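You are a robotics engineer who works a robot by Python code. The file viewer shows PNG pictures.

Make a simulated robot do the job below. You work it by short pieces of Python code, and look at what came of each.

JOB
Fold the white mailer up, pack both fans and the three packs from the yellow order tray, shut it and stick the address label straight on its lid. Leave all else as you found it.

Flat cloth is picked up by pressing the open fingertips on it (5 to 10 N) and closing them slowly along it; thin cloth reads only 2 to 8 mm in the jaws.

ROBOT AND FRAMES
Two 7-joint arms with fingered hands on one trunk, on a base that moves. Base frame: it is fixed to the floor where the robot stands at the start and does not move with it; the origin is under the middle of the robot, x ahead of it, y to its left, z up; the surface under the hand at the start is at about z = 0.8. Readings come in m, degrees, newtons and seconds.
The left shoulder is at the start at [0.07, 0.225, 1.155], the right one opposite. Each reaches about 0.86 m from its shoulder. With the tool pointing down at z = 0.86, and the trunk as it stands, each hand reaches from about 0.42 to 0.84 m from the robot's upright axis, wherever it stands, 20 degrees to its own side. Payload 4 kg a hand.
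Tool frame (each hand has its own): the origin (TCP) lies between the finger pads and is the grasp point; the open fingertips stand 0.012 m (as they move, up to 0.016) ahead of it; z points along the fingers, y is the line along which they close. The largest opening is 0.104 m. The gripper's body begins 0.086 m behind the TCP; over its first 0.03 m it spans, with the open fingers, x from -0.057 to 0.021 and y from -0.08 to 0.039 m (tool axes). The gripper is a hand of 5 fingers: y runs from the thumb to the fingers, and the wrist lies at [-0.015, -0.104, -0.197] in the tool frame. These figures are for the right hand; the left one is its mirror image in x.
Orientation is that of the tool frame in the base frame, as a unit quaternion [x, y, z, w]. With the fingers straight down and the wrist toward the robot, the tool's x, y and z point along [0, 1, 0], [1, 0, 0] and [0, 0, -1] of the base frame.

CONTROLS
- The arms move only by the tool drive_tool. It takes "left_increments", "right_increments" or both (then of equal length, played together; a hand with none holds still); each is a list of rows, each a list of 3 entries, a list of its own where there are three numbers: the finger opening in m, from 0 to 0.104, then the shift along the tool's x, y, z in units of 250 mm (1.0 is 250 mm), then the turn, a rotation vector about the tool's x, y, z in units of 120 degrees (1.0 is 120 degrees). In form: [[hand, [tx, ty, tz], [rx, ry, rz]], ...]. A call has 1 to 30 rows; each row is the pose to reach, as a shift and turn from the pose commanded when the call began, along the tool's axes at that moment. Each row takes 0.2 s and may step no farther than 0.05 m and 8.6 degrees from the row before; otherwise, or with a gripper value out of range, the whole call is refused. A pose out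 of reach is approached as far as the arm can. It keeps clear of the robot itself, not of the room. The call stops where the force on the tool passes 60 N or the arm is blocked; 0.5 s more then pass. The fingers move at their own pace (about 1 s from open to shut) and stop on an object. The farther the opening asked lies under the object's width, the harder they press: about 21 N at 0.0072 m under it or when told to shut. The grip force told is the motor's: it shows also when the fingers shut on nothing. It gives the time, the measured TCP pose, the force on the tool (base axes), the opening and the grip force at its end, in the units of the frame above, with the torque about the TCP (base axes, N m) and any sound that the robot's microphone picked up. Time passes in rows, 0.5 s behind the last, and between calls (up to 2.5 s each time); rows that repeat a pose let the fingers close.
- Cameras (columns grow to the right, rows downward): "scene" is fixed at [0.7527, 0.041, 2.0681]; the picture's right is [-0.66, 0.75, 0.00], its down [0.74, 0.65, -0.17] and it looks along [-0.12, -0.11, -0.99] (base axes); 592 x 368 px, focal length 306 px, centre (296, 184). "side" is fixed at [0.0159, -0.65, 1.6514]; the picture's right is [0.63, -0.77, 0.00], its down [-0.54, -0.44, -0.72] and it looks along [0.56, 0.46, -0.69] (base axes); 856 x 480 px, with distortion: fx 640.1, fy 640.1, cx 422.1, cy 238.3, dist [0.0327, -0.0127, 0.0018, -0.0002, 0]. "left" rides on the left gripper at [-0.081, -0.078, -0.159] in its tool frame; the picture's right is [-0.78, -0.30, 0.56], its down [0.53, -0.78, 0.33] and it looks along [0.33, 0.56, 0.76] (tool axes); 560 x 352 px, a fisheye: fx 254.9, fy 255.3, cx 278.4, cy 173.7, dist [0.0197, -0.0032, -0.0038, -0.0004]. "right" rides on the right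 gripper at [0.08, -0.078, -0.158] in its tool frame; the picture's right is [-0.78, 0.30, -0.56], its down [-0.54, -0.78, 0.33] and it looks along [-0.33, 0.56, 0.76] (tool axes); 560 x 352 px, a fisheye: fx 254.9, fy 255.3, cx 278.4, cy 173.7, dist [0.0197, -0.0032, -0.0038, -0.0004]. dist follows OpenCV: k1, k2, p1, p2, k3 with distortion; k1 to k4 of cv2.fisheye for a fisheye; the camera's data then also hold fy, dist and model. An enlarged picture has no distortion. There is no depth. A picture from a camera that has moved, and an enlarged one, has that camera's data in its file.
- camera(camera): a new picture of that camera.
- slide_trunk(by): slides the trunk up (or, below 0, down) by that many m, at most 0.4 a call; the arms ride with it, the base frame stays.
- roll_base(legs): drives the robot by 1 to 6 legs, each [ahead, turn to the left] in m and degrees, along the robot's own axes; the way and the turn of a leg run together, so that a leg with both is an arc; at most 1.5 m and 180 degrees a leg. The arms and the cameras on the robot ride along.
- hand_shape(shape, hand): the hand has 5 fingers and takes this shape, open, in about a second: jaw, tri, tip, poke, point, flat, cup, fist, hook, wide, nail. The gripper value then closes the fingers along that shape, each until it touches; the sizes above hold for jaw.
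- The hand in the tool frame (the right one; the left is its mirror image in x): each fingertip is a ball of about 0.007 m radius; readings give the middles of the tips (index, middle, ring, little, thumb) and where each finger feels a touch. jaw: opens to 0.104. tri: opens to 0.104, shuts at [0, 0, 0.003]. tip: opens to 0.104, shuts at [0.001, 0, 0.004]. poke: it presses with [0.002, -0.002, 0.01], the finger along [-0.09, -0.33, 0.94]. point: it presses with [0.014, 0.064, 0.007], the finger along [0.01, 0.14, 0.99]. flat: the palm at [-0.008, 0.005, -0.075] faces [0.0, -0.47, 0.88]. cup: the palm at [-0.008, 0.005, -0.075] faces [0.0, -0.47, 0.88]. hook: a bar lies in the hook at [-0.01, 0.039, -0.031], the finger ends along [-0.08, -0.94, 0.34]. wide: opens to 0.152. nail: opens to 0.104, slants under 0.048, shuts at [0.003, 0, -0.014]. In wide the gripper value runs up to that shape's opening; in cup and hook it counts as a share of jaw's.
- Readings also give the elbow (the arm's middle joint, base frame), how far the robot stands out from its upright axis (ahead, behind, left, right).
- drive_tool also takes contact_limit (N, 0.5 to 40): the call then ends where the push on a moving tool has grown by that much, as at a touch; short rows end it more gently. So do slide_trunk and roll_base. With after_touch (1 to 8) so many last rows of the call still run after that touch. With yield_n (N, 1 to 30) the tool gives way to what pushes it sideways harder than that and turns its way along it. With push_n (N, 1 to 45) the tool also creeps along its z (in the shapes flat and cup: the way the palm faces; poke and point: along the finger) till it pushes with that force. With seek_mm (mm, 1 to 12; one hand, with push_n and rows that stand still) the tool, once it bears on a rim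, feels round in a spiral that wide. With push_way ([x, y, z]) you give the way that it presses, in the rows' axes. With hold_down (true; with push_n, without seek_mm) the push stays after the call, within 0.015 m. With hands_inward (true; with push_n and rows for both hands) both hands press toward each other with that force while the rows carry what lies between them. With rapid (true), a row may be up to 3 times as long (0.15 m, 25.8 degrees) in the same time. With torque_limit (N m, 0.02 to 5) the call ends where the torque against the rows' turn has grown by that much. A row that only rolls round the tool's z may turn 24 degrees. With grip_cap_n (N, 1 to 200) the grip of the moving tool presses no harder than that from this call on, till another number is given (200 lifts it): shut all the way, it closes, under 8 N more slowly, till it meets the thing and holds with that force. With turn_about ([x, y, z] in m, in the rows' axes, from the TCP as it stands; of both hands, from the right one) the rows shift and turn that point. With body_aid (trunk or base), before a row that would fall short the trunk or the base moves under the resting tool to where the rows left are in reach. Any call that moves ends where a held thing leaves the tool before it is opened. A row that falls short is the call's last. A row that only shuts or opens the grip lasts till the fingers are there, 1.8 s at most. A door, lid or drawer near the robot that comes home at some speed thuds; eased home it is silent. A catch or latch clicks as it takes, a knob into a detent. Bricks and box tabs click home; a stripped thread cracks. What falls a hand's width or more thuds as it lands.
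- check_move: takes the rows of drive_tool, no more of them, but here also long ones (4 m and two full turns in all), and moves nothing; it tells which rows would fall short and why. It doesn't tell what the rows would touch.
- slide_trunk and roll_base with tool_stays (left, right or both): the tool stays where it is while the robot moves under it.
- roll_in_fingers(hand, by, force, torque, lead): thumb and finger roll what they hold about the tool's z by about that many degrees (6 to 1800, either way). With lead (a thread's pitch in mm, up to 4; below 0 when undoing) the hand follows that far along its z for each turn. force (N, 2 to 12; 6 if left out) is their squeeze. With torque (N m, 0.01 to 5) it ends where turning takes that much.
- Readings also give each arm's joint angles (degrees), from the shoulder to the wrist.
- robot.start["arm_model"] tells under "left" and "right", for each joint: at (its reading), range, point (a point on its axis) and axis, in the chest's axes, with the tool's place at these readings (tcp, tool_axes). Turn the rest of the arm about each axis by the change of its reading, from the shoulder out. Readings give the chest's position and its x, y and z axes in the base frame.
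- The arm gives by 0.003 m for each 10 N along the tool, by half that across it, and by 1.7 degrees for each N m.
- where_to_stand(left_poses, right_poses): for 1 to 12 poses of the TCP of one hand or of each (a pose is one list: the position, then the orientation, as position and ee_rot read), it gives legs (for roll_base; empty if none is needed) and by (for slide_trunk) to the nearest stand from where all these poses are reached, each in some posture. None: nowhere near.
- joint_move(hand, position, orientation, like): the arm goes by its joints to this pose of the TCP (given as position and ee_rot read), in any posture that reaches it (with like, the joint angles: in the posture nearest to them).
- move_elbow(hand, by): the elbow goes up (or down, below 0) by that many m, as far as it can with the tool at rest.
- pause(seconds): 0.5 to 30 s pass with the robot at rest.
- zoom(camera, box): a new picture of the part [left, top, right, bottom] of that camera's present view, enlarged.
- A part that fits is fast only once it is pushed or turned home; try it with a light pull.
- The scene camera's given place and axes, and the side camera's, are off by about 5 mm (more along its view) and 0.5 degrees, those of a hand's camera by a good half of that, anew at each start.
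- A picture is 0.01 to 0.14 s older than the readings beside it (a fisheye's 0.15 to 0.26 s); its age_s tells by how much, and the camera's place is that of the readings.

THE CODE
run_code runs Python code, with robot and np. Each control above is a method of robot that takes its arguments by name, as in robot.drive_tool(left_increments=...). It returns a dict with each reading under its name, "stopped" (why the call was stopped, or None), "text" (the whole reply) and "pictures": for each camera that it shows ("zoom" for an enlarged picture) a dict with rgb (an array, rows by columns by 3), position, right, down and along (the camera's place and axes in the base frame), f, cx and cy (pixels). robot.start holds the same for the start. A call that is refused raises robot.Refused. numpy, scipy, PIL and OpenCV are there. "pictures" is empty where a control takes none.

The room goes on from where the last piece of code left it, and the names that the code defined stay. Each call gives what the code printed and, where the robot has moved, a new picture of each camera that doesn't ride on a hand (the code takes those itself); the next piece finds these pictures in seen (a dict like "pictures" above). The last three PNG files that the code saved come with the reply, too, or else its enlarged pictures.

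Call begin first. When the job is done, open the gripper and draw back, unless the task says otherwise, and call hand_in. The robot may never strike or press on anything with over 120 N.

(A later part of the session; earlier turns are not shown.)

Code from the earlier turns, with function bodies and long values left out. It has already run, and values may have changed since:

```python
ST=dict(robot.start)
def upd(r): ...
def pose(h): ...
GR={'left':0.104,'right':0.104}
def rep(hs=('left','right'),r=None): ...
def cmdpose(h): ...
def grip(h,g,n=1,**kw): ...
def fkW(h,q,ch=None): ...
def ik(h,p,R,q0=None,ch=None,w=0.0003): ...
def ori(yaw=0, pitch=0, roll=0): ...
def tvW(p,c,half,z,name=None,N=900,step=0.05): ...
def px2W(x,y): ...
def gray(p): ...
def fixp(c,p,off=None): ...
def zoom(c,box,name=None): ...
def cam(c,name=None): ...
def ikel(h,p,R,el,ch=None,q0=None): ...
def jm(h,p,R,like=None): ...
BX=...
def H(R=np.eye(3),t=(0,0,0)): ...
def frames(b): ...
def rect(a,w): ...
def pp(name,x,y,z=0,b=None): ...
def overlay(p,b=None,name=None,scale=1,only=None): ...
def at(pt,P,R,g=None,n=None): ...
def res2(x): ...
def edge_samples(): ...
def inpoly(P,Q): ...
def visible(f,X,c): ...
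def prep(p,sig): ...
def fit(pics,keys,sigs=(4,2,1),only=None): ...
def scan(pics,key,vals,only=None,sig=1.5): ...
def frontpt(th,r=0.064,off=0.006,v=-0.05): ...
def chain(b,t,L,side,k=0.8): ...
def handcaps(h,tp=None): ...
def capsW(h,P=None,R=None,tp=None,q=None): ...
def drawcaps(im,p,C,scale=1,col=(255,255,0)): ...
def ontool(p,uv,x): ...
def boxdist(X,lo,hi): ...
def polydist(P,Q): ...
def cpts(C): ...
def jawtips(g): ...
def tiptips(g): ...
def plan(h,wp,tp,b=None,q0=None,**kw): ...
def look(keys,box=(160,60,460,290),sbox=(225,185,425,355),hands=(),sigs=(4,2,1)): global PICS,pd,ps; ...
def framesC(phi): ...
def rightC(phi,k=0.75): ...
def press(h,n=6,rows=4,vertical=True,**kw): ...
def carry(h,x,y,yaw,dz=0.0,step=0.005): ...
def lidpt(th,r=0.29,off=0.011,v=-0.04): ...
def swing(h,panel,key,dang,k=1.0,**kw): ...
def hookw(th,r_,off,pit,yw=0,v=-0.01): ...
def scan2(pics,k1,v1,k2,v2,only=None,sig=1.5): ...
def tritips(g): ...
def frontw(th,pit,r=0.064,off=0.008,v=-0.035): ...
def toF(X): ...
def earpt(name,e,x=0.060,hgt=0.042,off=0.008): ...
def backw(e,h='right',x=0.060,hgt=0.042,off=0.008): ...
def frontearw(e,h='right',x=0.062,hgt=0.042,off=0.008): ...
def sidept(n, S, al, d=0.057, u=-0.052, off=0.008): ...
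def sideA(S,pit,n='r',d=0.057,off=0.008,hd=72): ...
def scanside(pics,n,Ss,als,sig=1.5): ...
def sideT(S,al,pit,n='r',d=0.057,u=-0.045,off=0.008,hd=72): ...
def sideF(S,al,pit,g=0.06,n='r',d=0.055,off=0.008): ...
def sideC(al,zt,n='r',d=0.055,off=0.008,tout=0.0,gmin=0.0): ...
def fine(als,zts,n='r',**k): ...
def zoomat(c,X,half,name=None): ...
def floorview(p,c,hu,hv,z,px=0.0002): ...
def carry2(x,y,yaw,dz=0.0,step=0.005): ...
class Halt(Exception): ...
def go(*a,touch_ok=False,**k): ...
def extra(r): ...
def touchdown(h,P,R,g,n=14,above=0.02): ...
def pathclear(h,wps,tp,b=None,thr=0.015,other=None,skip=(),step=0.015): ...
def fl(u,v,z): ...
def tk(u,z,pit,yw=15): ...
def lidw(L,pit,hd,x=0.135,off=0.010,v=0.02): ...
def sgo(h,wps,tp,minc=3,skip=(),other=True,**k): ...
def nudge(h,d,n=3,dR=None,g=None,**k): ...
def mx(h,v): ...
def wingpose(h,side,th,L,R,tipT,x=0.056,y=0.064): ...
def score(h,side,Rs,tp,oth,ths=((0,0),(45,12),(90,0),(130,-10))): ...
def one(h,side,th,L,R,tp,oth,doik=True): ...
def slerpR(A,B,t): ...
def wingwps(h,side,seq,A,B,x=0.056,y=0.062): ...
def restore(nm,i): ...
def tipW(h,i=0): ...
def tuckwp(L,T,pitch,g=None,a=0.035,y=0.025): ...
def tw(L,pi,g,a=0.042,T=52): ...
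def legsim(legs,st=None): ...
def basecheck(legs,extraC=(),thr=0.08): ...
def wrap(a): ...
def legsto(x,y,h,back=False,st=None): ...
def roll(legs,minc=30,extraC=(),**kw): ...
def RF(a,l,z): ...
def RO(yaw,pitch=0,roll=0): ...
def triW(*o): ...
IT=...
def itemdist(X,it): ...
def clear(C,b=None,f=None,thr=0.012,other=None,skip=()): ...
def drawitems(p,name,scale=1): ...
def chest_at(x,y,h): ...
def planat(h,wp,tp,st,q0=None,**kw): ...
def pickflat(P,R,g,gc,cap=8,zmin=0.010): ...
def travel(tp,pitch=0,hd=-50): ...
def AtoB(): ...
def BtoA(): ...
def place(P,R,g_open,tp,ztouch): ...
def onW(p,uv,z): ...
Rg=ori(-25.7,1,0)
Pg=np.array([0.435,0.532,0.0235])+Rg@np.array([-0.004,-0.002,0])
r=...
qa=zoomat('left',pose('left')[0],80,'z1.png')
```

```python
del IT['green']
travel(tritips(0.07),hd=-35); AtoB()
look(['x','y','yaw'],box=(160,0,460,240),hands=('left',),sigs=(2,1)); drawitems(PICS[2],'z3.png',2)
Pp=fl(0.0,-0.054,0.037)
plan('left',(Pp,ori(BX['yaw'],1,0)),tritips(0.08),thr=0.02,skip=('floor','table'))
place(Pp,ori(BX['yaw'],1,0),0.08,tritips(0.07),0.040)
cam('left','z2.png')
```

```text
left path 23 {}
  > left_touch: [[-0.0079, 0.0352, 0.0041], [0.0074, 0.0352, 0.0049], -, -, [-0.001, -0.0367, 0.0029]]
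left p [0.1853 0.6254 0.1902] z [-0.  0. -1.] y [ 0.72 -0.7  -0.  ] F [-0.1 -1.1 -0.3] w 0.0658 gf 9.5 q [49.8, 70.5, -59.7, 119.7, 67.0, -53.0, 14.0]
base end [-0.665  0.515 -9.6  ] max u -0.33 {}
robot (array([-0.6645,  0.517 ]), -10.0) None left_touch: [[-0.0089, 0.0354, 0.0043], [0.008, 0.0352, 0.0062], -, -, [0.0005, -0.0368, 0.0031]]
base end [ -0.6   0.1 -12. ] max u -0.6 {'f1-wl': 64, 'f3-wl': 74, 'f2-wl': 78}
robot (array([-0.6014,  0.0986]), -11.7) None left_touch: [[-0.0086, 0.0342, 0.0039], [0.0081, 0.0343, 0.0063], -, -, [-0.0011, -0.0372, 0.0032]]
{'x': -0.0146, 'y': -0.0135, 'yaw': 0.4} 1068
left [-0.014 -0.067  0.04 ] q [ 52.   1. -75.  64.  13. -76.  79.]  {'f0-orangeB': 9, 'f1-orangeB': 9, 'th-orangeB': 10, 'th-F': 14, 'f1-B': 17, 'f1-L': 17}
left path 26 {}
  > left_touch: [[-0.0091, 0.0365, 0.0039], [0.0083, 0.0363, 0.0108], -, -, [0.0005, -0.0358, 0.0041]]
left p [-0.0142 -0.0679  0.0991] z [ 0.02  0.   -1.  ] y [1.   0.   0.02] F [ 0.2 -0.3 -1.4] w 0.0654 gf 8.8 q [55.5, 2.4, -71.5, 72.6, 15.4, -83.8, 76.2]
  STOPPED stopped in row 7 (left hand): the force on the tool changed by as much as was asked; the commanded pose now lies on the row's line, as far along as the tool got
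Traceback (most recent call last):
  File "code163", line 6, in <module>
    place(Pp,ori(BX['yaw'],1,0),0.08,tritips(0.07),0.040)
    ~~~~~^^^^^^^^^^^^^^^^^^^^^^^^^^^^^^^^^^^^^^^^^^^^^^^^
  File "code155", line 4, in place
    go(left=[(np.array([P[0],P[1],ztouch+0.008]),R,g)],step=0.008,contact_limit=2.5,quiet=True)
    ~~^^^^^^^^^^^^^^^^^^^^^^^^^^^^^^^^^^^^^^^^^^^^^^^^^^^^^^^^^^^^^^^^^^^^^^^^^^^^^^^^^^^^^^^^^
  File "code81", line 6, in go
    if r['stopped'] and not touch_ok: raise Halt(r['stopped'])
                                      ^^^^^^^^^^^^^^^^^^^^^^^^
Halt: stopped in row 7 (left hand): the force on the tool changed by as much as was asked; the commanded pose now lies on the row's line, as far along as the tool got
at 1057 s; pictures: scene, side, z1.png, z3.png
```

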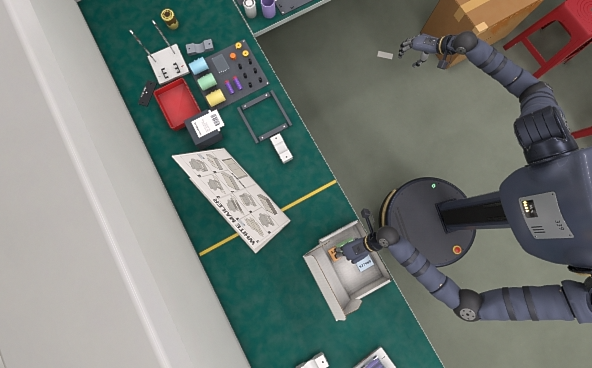

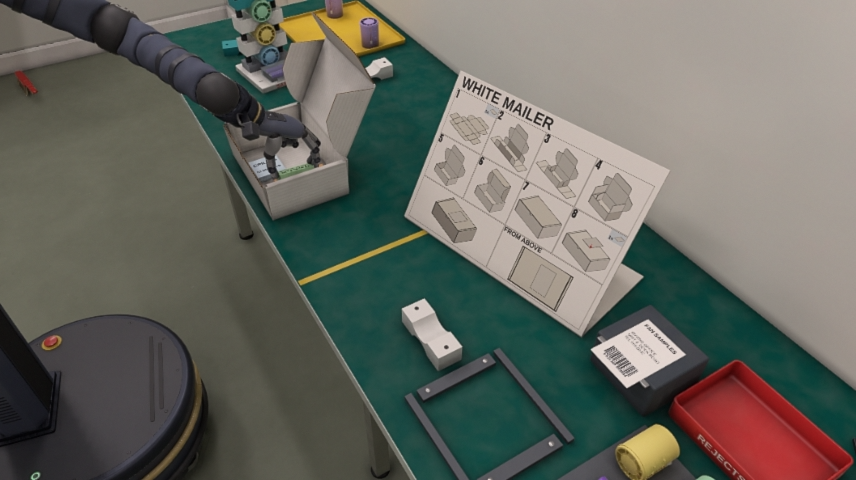

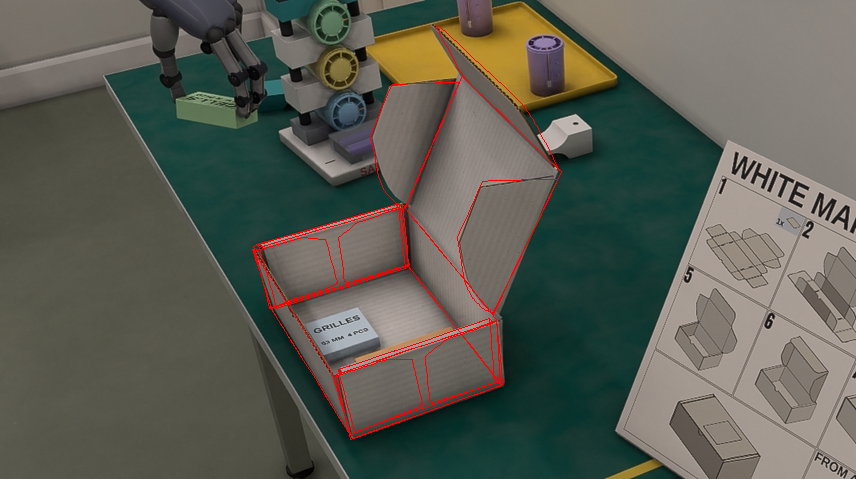

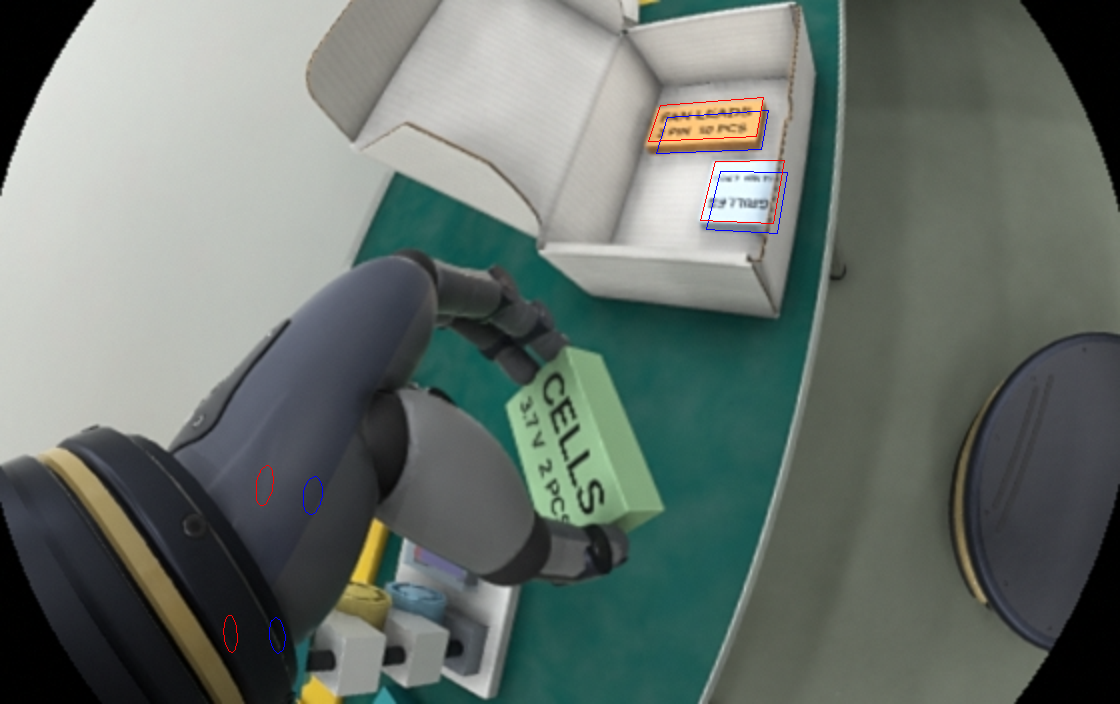

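```python
rep('left'); print(ST['left_touch']); 
qa=zoomat('left',pose('left')[0]+[0,0,-0.01],85,'z1.png'); zoomat('side',pose('left')[0],45,'z2.png')
```

```text
left p [-0.0141 -0.0683  0.0539] z [ 0.02  0.   -1.  ] y [1.   0.01 0.02] F [ 0.  -0.3  0.9] w 0.0657 gf 8.9 q [52.1, 1.1, -72.7, 67.0, 12.1, -78.0, 77.5]
[[-0.0087, 0.0368, 0.0037], [0.0064, 0.0367, 0.0105], None, None, [-0.0003, -0.035, 0.0034]]
px [289. 225.]
px [294. 168.]
at 1057 s; pictures: z1.png, z2.png
```

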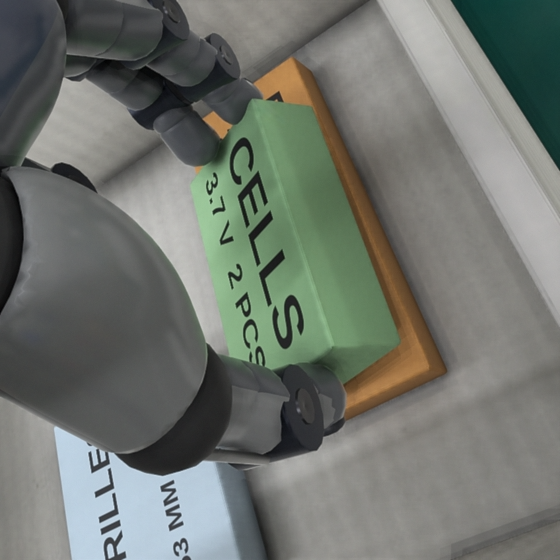

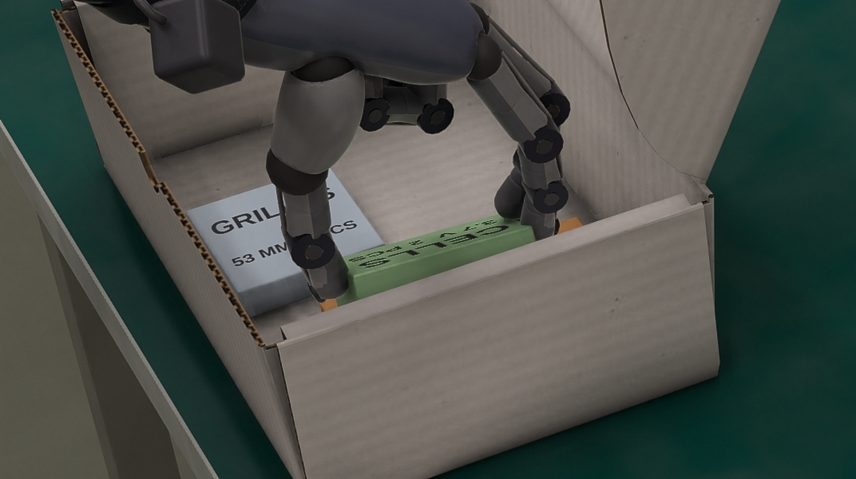

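```python
P,R=pose('left'); R=ori(BX['yaw'],1,0); g=GR['left']
go(left=[(P+[0,0,0.002],R,g),(P+[0.002,0.010,0.002],R,g)],step=0.003)
r=go(left=[(P+[0.002,0.010,-0.002],R,g)],step=0.002,contact_limit=1.5,touch_ok=True)
r=go(left=[(P+[0.002,0.008,-0.010],R,g)],step=0.0015,contact_limit=4,touch_ok=True,grip_cap_n=4)
qa=zoomat('left',pose('left')[0]+[0,0,-0.01],85,'z1.png'); zoomat('side',pose('left')[0],45,'z2.png')
```

```text
> left_touch: [[-0.0081, 0.0364, 0.0041], [0.0057, 0.036, 0.0101], -, -, [-0.0009, -0.035, 0.0037]]
left p [-0.0121 -0.0576  0.0573] z [ 0.02 -0.01 -1.  ] y [1.   0.   0.02] F [ 0.1  0.6 -0.8] w 0.0662 gf 8.2 q [51.7, 3.2, -72.0, 69.6, 12.6, -78.3, 77.1]
  > left_touch: [[-0.0077, 0.037, 0.0035], [0.0063, 0.0371, 0.011], -, -, [0.0001, -0.035, 0.0029]] | stopped in row 3 (left hand): the force on the tool changed by as much as was asked; the commanded pose now lies on the row's line, as far along as the tool got
  STOPPED stopped in row 3 (left hand): the force on the tool changed by as much as was asked; the commanded pose now lies on the row's line, as far along as the tool got
left p [-0.0126 -0.0576  0.055 ] z [ 0.02 -0.   -1.  ] y [1.   0.01 0.02] F [ 0.5  0.1 -0.2] w 0.0643 gf 9.3 q [51.6, 3.0, -72.0, 69.2, 12.3, -78.1, 77.1]
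  > left_touch: [[-0.0094, 0.0368, 0.0032], [0.0063, 0.0366, 0.0099], -, -, [-0.0001, -0.0354, 0.0037]] | stopped in row 4 (left hand): the force on the tool changed by as much as was asked; the commanded pose now lies on the row's line, as far along as the tool got
  STOPPED stopped in row 4 (left hand): the force on the tool changed by as much as was asked; the commanded pose now lies on the row's line, as far along as the tool got
left p [-0.0106 -0.0593  0.0544] z [ 0.01 -0.   -1.  ] y [1.   0.   0.01] F [-0.8 -0.6  0.5] w 0.0652 gf 4.6 q [51.7, 2.6, -71.9, 68.4, 12.4, -78.1, 76.7]
px [287. 223.]
px [294. 165.]
at 1061 s; pictures: scene, side, z1.png, z2.png
```

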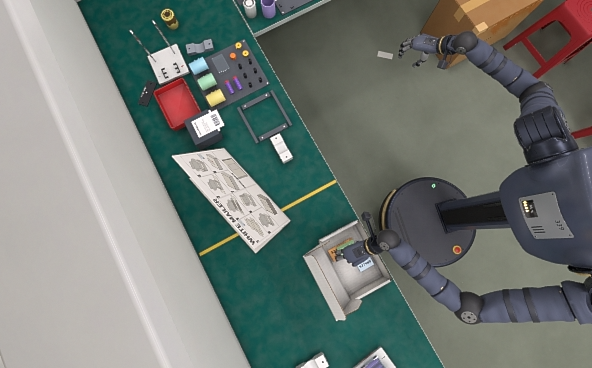

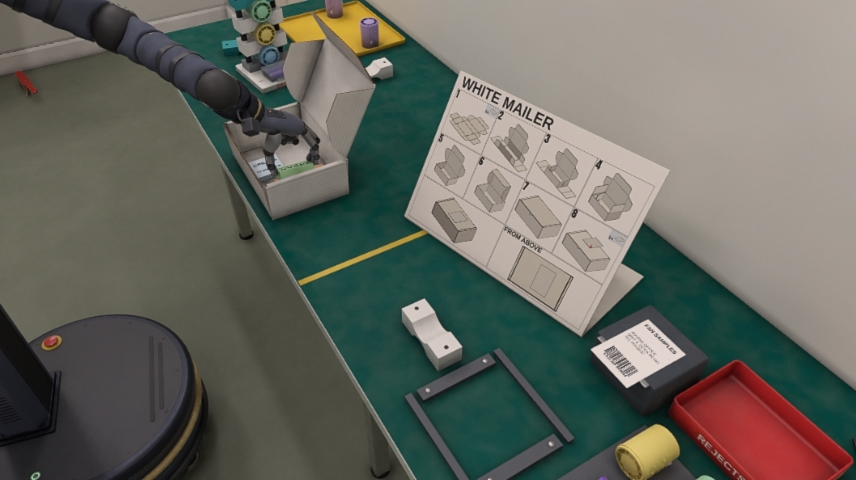

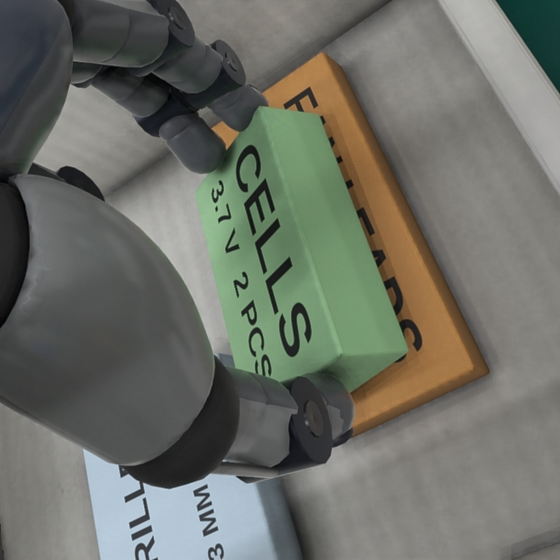

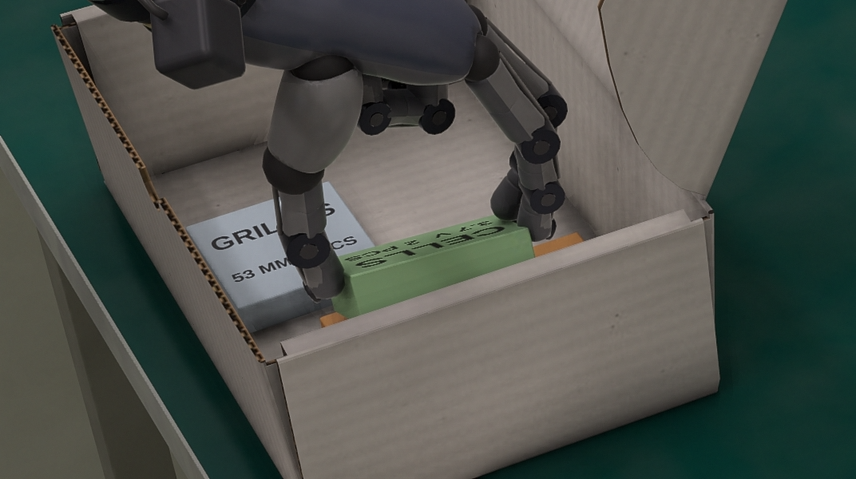

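```python
r=grip('left',0.082,4,grip_cap_n=2); print(extra(r))
qa=zoomat('left',pose('left')[0]+[0,0,-0.01],85,'z1.png')
P2,R2=cmdpose('left'); go(left=[(np.array([P2[0],P2[1],0.135]),R,0.082)],step=0.01)
qa=zoomat('left',fl(0,-0.02,0.02),85,'z2.png')
```

```text
left_mean force: [-0.13, -0.07, 0.31] | right_mean force: [-0.1, 0.09, -0.21]
px [286. 223.]
left p [-0.0127 -0.0568  0.1348] z [ 0.02  0.01 -1.  ] y [1.   0.01 0.02] F [-0.4 -0.4  0. ] w 0.0809 gf 0.1 q [56.1, 3.7, -67.5, 77.6, 15.4, -89.3, 73.5]
px [319. 251.]
at 1065 s; pictures: scene, side, z1.png, z2.png
```

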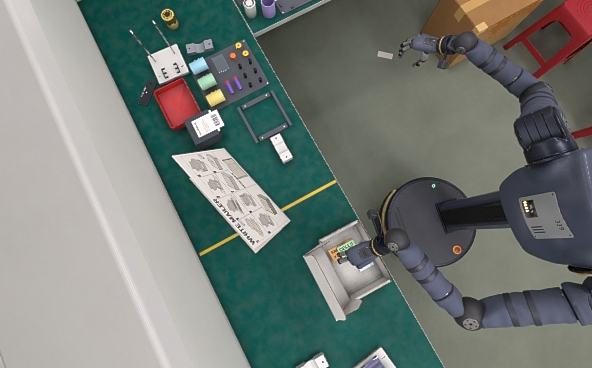

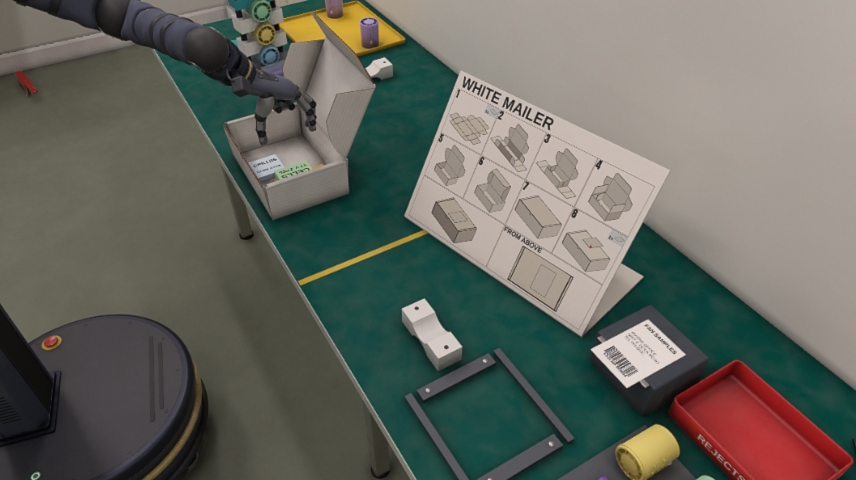

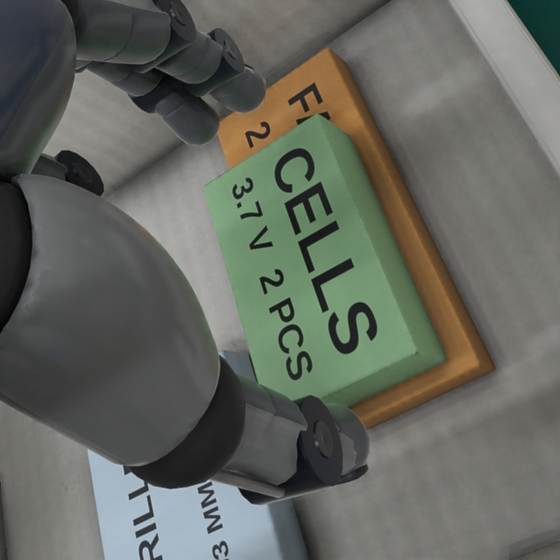

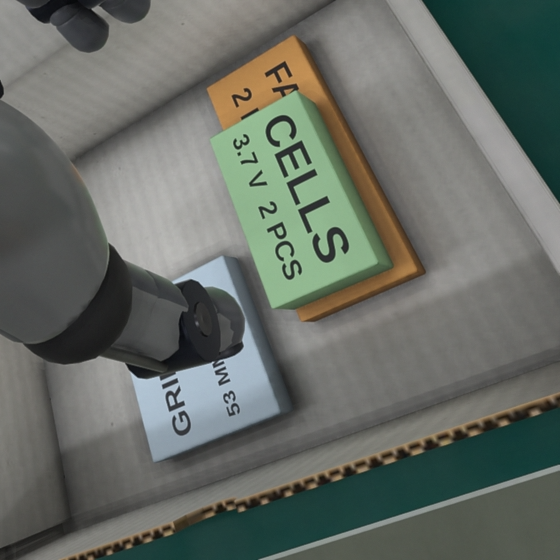

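```python
IT['greenB']=dict(c=list(fl(0.0,-0.05,0)[:2]),yaw=0,s=(0.068,0.043,0.024),z0=0.021)
travel(tritips(0.08),hd=-35); BtoA()
Rf=ori(-35,10,0); Pf=np.array([0.396,0.417,0.054])
plan('left',(Pf,Rf),tritips(0.075),thr=0.04,skip=('table',))
sgo('left',[(np.array([0.32,0.56,0.17]),ori(-40,5),0.078),(np.array([0.385,0.46,0.14]),Rf,0.078),(Pf+[0,0,0.06],Rf,0.078)],tritips(0.078),minc=8)
IT['fan2']['c']=list(Pf[:2]); qa=zoomat('left',Pf,70); drawitems(qa,'z1.png',2)
```

```text
left path 22 {}
left p [-0.0796  0.2443  0.1871] z [ 0.   -0.01 -1.  ] y [ 0.69 -0.73  0.01] F [-0.9  0.1  0.4] w 0.0809 gf 0.1 q [48.0, 70.8, -58.1, 119.8, 66.7, -52.4, 13.4]
base end [ -0.682   0.52  -10.   ] max u -0.601 {'f1-wl': 62, 'f3-wl': 71, 'f2-wl': 72, 'f0-wl': 80}
robot (array([-0.6826,  0.5176]), -10.3) None 
base end [-0.327  0.457 -9.667] max u -0.327 {}
robot (array([-0.327 ,  0.4589]), -9.5) None 
left [0.396 0.417 0.054] q [ 55.  17. -66.  54.  46. -34.  14.]  {'f2-fan2': 5, 'th-fan2': 7, 'f3-fan2': 16, 'f1-fan2': 16, 'f0-fan2': 17}
left path 23 {}
left p [0.3967 0.4149 0.1134] z [ 0.14 -0.1  -0.99] y [ 0.81 -0.56  0.17] F [-1.  -0.7  0.6] w 0.0775 gf 0.1 q [57.8, 19.7, -62.5, 62.7, 45.2, -42.7, 15.9]
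px [319. 245.]
at 1083 s; pictures: scene, side, z1.png
```

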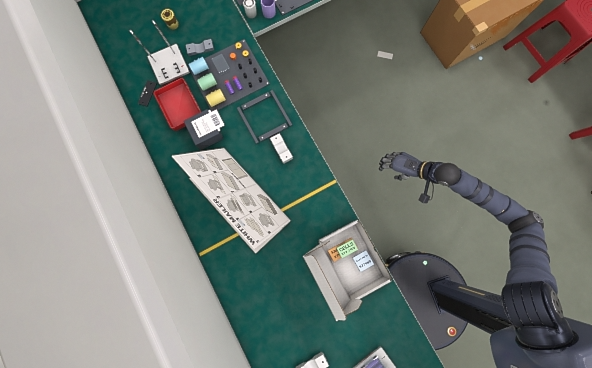

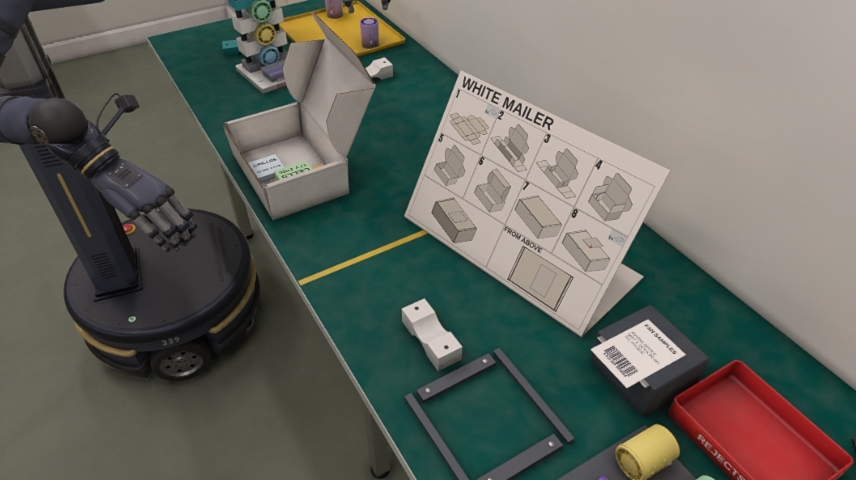

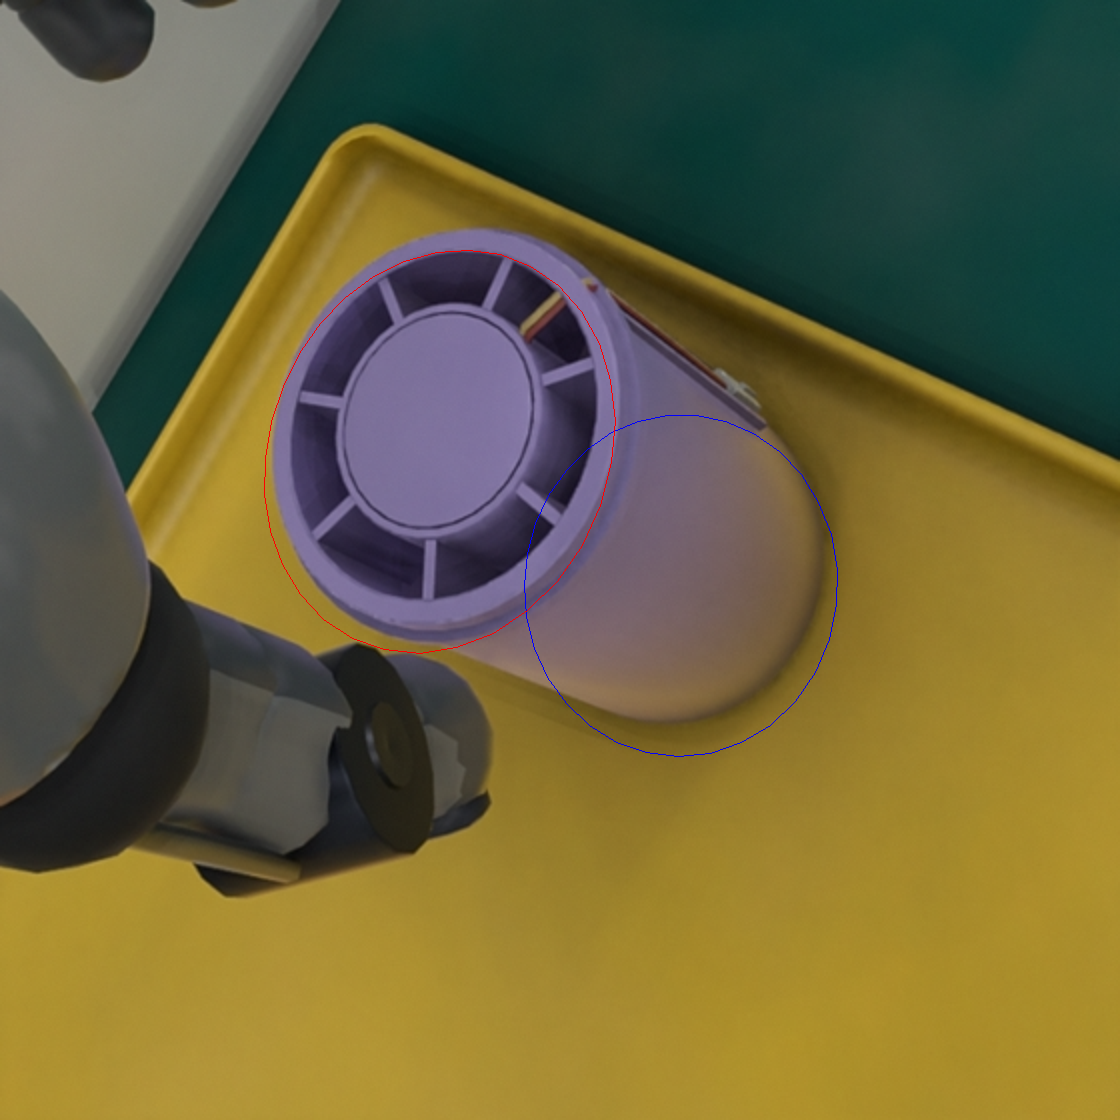

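```python
c=onW(qa,(439/2,416/2),0.0745); print(c)
def pickfan(c,Rf):
    Pf=np.array([c[0],c[1],0.055])
    go(left=[(Pf+[0,0,0.045],Rf,0.076)],step=0.008,quiet=True)
    go(left=[(Pf,Rf,0.074)],step=0.008,contact_limit=3)
    r=grip('left',0.03,3,grip_cap_n=9); print(extra(r)); rep('left'); z=pose('left')[0][2]
    go(left=[(Pf+[0,0,0.01],Rf,0.03),(Pf+[0,0,0.085],Rf,0.03)],step=0.008)
    print('weight',upd(robot.pause(seconds=1.5))['left_mean force']); return z
zf=pickfan(c,Rf); del IT['fan2']
qa=zoomat('left',pose('left')[0]+[0,0,-0.01],75,'z3.png')
P,R=cmdpose('left'); sgo('left',[(np.array([0.33,0.55,0.17]),ori(-42,10),0.03)],tritips(0.05),minc=8)
travel(tritips(0.05),pitch=10,hd=-35); AtoB()
look(['x','y','yaw'],box=(160,0,460,240),hands=('left',),sigs=(2,1)); drawitems(PICS[2],'z2.png',2)
Pp=fl(0.024,0.008,0.052)
plan('left',(Pp,ori(BX['yaw']+5,10,0)),tritips(0.06),thr=0.02,skip=('floor','table'))
```

```text
[0.3966 0.4138]
left p [0.3974 0.4134 0.0555] z [ 0.14 -0.1  -0.99] y [ 0.8  -0.57  0.17] F [-0.1  0.7  0.2] w 0.0742 gf 0.1 q [54.6, 16.0, -63.2, 53.7, 45.4, -35.0, 11.7]
left_mean force: [0.03, -0.1, 0.12] | left_touch: [[-0.0064, 0.0234, 0.0033], [0.0085, 0.0233, 0.0029], -, -, [0.0011, -0.0274, 0.0038]] | right_mean force: [-0.11, 0.06, 0.14]
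left p [0.3975 0.4132 0.0561] z [ 0.14 -0.1  -0.98] y [ 0.81 -0.57  0.17] F [ 0.7 -0.2 -1.3] w 0.0441 gf 9.2 q [54.6, 16.0, -63.2, 53.5, 45.6, -34.9, 11.5]
  > left_touch: [[-0.0059, 0.0233, 0.0034], [0.0078, 0.0232, 0.003], -, -, [-0.0002, -0.0263, 0.0038]]
left p [0.3973 0.4136 0.1393] z [ 0.14 -0.1  -0.98] y [ 0.81 -0.57  0.17] F [ 0.4  0.7 -0.3] w 0.0446 gf 8.8 q [59.4, 20.6, -61.9, 65.4, 45.7, -45.8, 16.4]
weight [-0.05, 0.04, -0.63]
px [288. 224.]
left path 11 {}
  > left_touch: [[-0.0063, 0.0228, 0.0033], [0.0084, 0.0246, 0.0034], -, -, [0.0015, -0.0271, 0.0044]]
left p [0.3295 0.5503 0.169 ] z [ 0.13 -0.11 -0.99] y [ 0.73 -0.66  0.17] F [-0.   0.1 -0.9] w 0.0445 gf 9.1 q [53.4, 47.6, -58.8, 91.8, 61.8, -46.3, 6.2]
left path 12 {}
  > left_touch: [[-0.0066, 0.0228, 0.0026], [0.0086, 0.0237, 0.0026], -, -, [-0.0001, -0.027, 0.0041]]
left p [0.1895 0.626  0.1914] z [ 0.12 -0.13 -0.98] y [ 0.7  -0.69  0.18] F [ 0.7 -0.3 -0.3] w 0.0445 gf 9.2 q [39.6, 76.2, -54.7, 122.5, 63.2, -37.5, 14.3]
base end [-0.662  0.515 -9.5  ] max u -0.327 {}
robot (array([-0.6593,  0.5155]), -9.5) None left_touch: [[-0.0066, 0.0233, 0.0026], [0.0083, 0.0236, 0.0025], -, -, [0.0007, -0.0271, 0.0033]]
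base end [ -0.6   0.1 -12. ] max u -0.6 {'f1-wl': 73}
robot (array([-0.6  ,  0.098]), -11.400000000000002) None left_touch: [[-0.0073, 0.0217, 0.0028], [0.0078, 0.0246, 0.0031], -, -, [0.0017, -0.0265, 0.004]]
{'x': -0.0123, 'y': -0.013, 'yaw': -0.2} 1107
left [ 0.012 -0.005  0.055] q [ 46.   8. -68.  75.  -1. -79.  80.]  {'f1-B': 5, 'f1-L': 5, 'f0-B': 8, 'f0-L': 9}
at 1108 s; pictures: scene, side, z3.png, z1.png, z2.png
```

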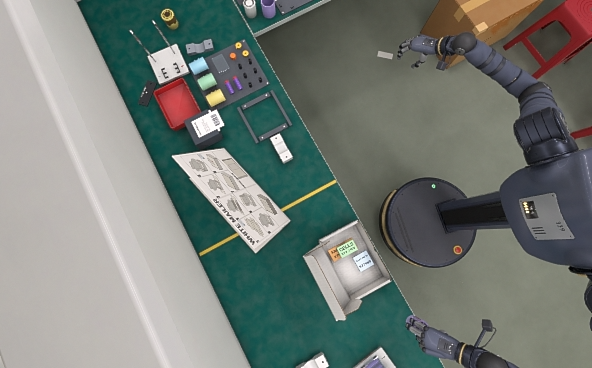

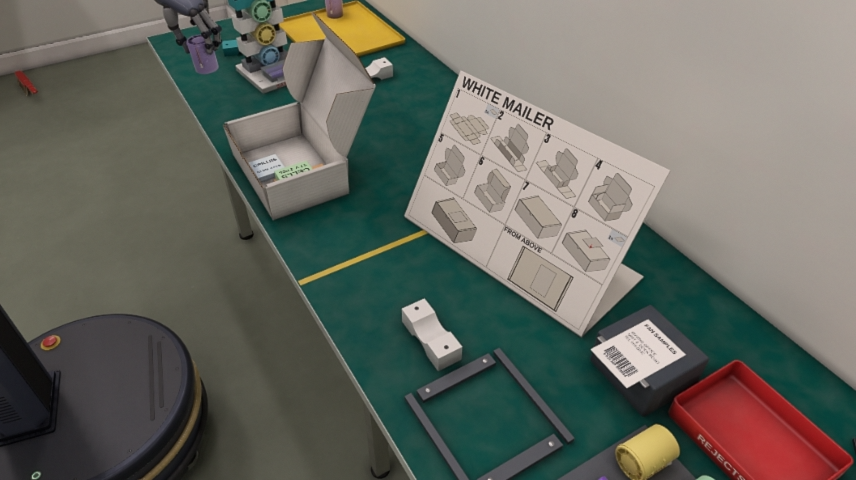

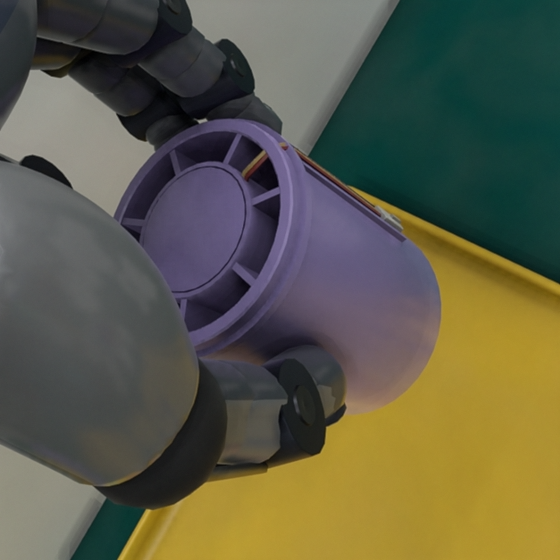

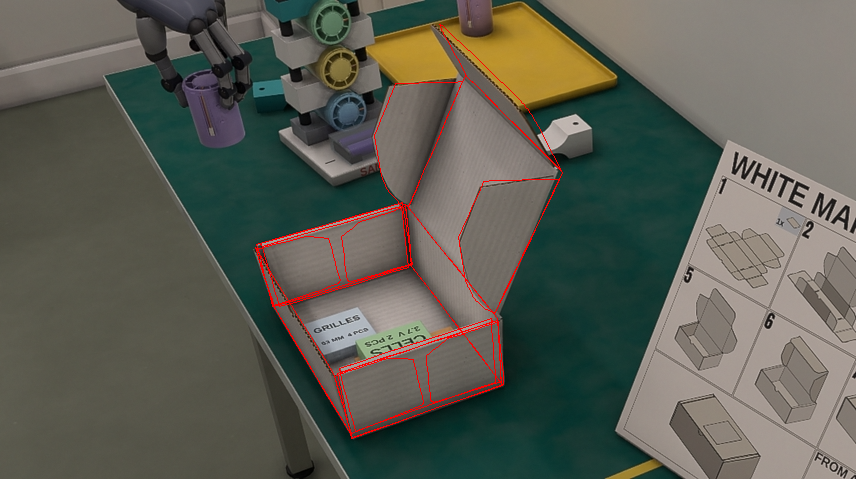

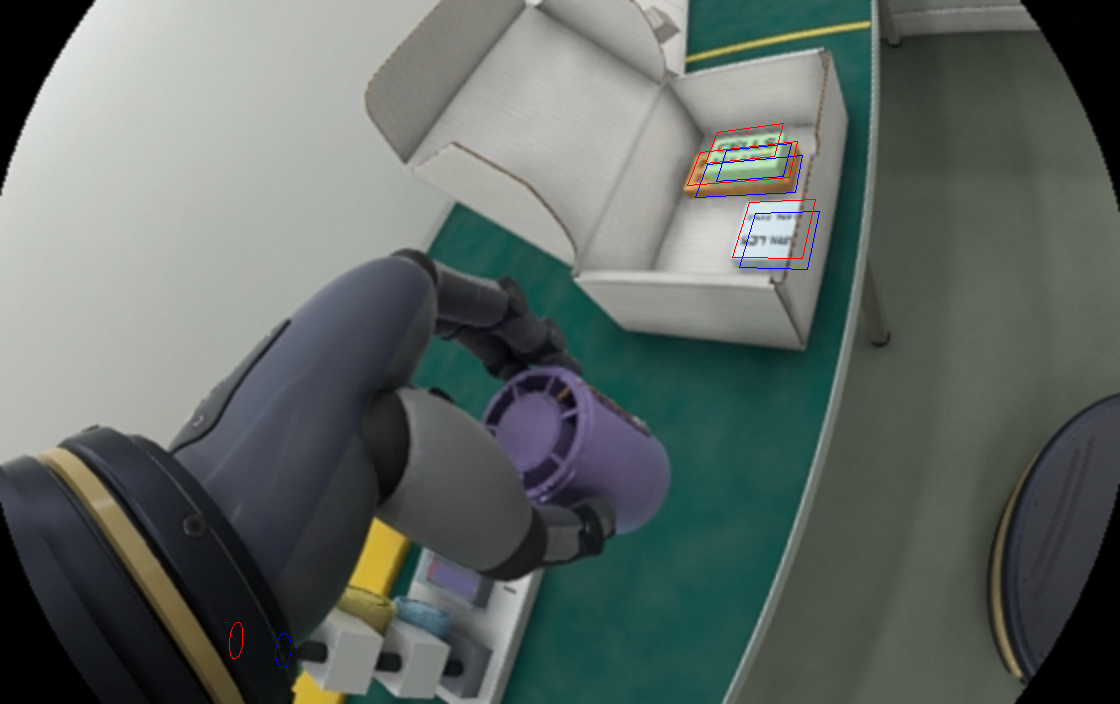

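```python
BX.update(x=-0.0133,y=-0.0132,yaw=0.2)
Pp=fl(0.025,0.011,0.052)
place(Pp,ori(BX['yaw']+5,10,0),0.062,tritips(0.05),zf-0.0005)
qa=zoomat('left',fl(0.01,0.02,0.03),85,'z2.png')
```

```text
left path 24 {}
  > left_touch: [[-0.0059, 0.023, 0.0027], [0.0075, 0.0241, 0.0032], -, -, [-0.001, -0.0261, 0.0043]]
left p [ 0.0108 -0.0014  0.1137] z [ 0.17  0.02 -0.98] y [0.98 0.09 0.17] F [-0.1 -0.9 -0.5] w 0.0439 gf 8.8 q [47.1, 8.6, -62.3, 83.1, -0.4, -86.8, 73.4]
  > left_touch: [[-0.0073, 0.0232, 0.0035], [0.008, 0.0247, 0.0036], -, -, [0.0005, -0.0261, 0.0045]] | stopped in row 8 (left hand): the force on the tool changed by as much as was asked; the commanded pose now lies on the row's line, as far along as the tool got
  STOPPED stopped in row 8 (left hand): the force on the tool changed by as much as was asked; the commanded pose now lies on the row's line, as far along as the tool got
left p [ 0.011  -0.0032  0.055 ] z [ 0.17  0.01 -0.99] y [0.98 0.09 0.17] F [-0.2  0.7  0.5] w 0.043 gf 9.0 q [43.9, 7.3, -65.0, 75.5, -3.7, -79.0, 77.9]
left_mean force: [0.14, -0.11, 0.29] | right_mean force: [-0.2, -0.1, 0.16]
left p [ 0.0108 -0.0022  0.1335] z [ 0.17  0.01 -0.98] y [0.98 0.09 0.17] F [-0.2 -0.8 -0.3] w 0.0633 gf 0.0 q [48.5, 8.6, -61.8, 84.9, 0.7, -89.2, 73.0]
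px [333. 268.]
at 1120 s; pictures: scene, side, z1.png, z2.png
```

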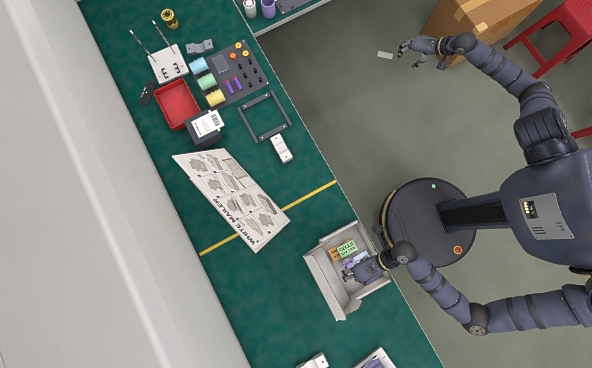

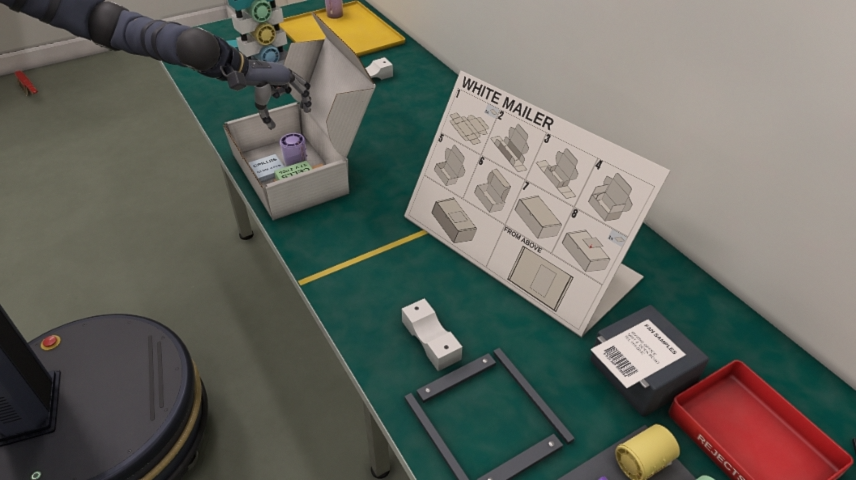

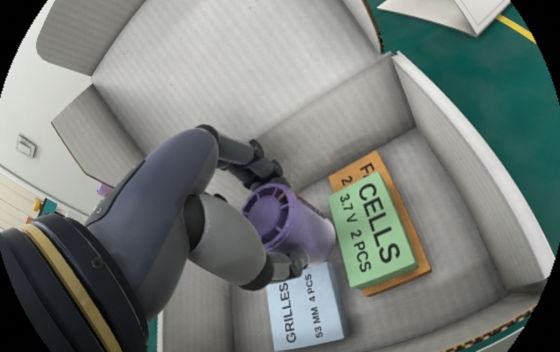

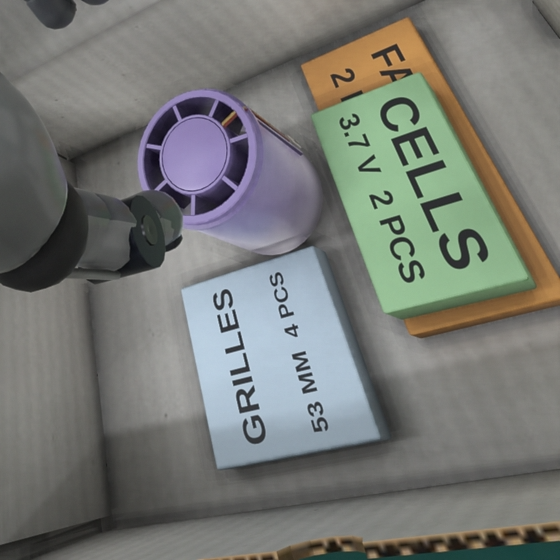

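```python
c=onW(qa,(195,153),0.074); print('fan in box',toF(np.r_[c,0.07]))
IT['fanB']=dict(c=list(c),yaw=0,s=(0.05,0.05,0.071),z0=0.003,cyl=1)
travel(tritips(0.065),pitch=10,hd=-35); BtoA()
Rf=ori(-45,10,0); Pf=np.array([0.389,0.634,0.055])
sgo('left',[(np.array([0.32,0.63,0.17]),Rf,0.078),(Pf+[0,0,0.06],Rf,0.078)],tritips(0.078),minc=8)
qa=zoomat('left',Pf,70); drawitems(qa,'z1.png',2)
```

```text
fan in box [0.023  0.0117 0.067 ]
left path 20 {'f1-wl': (12, 7)}
left p [-0.0775  0.2472  0.1903] z [ 0.12 -0.13 -0.98] y [ 0.67 -0.72  0.18] F [-0.5  0.8  0.2] w 0.0633 gf 0.1 q [38.5, 74.7, -52.9, 121.7, 63.3, -38.6, 13.2]
base end [ -0.682   0.52  -10.   ] max u -0.6 {'f1-wl': 68, 'f3-wl': 75, 'f2-wl': 77}
robot (array([-0.6844,  0.5176]), -10.3) None 
base end [-0.327  0.457 -9.626] max u -0.327 {}
robot (array([-0.3254,  0.4567]), -9.5) None 
left path 15 {}
left p [0.3867 0.6358 0.1181] z [ 0.12 -0.12 -0.98] y [ 0.7  -0.7   0.18] F [-0.7 -0.3 -0.5] w 0.0785 gf 0.1 q [50.1, 45.1, -52.5, 68.6, 84.3, -43.1, -30.2]
px [317. 242.]
at 1136 s; pictures: scene, side, z1.png
```

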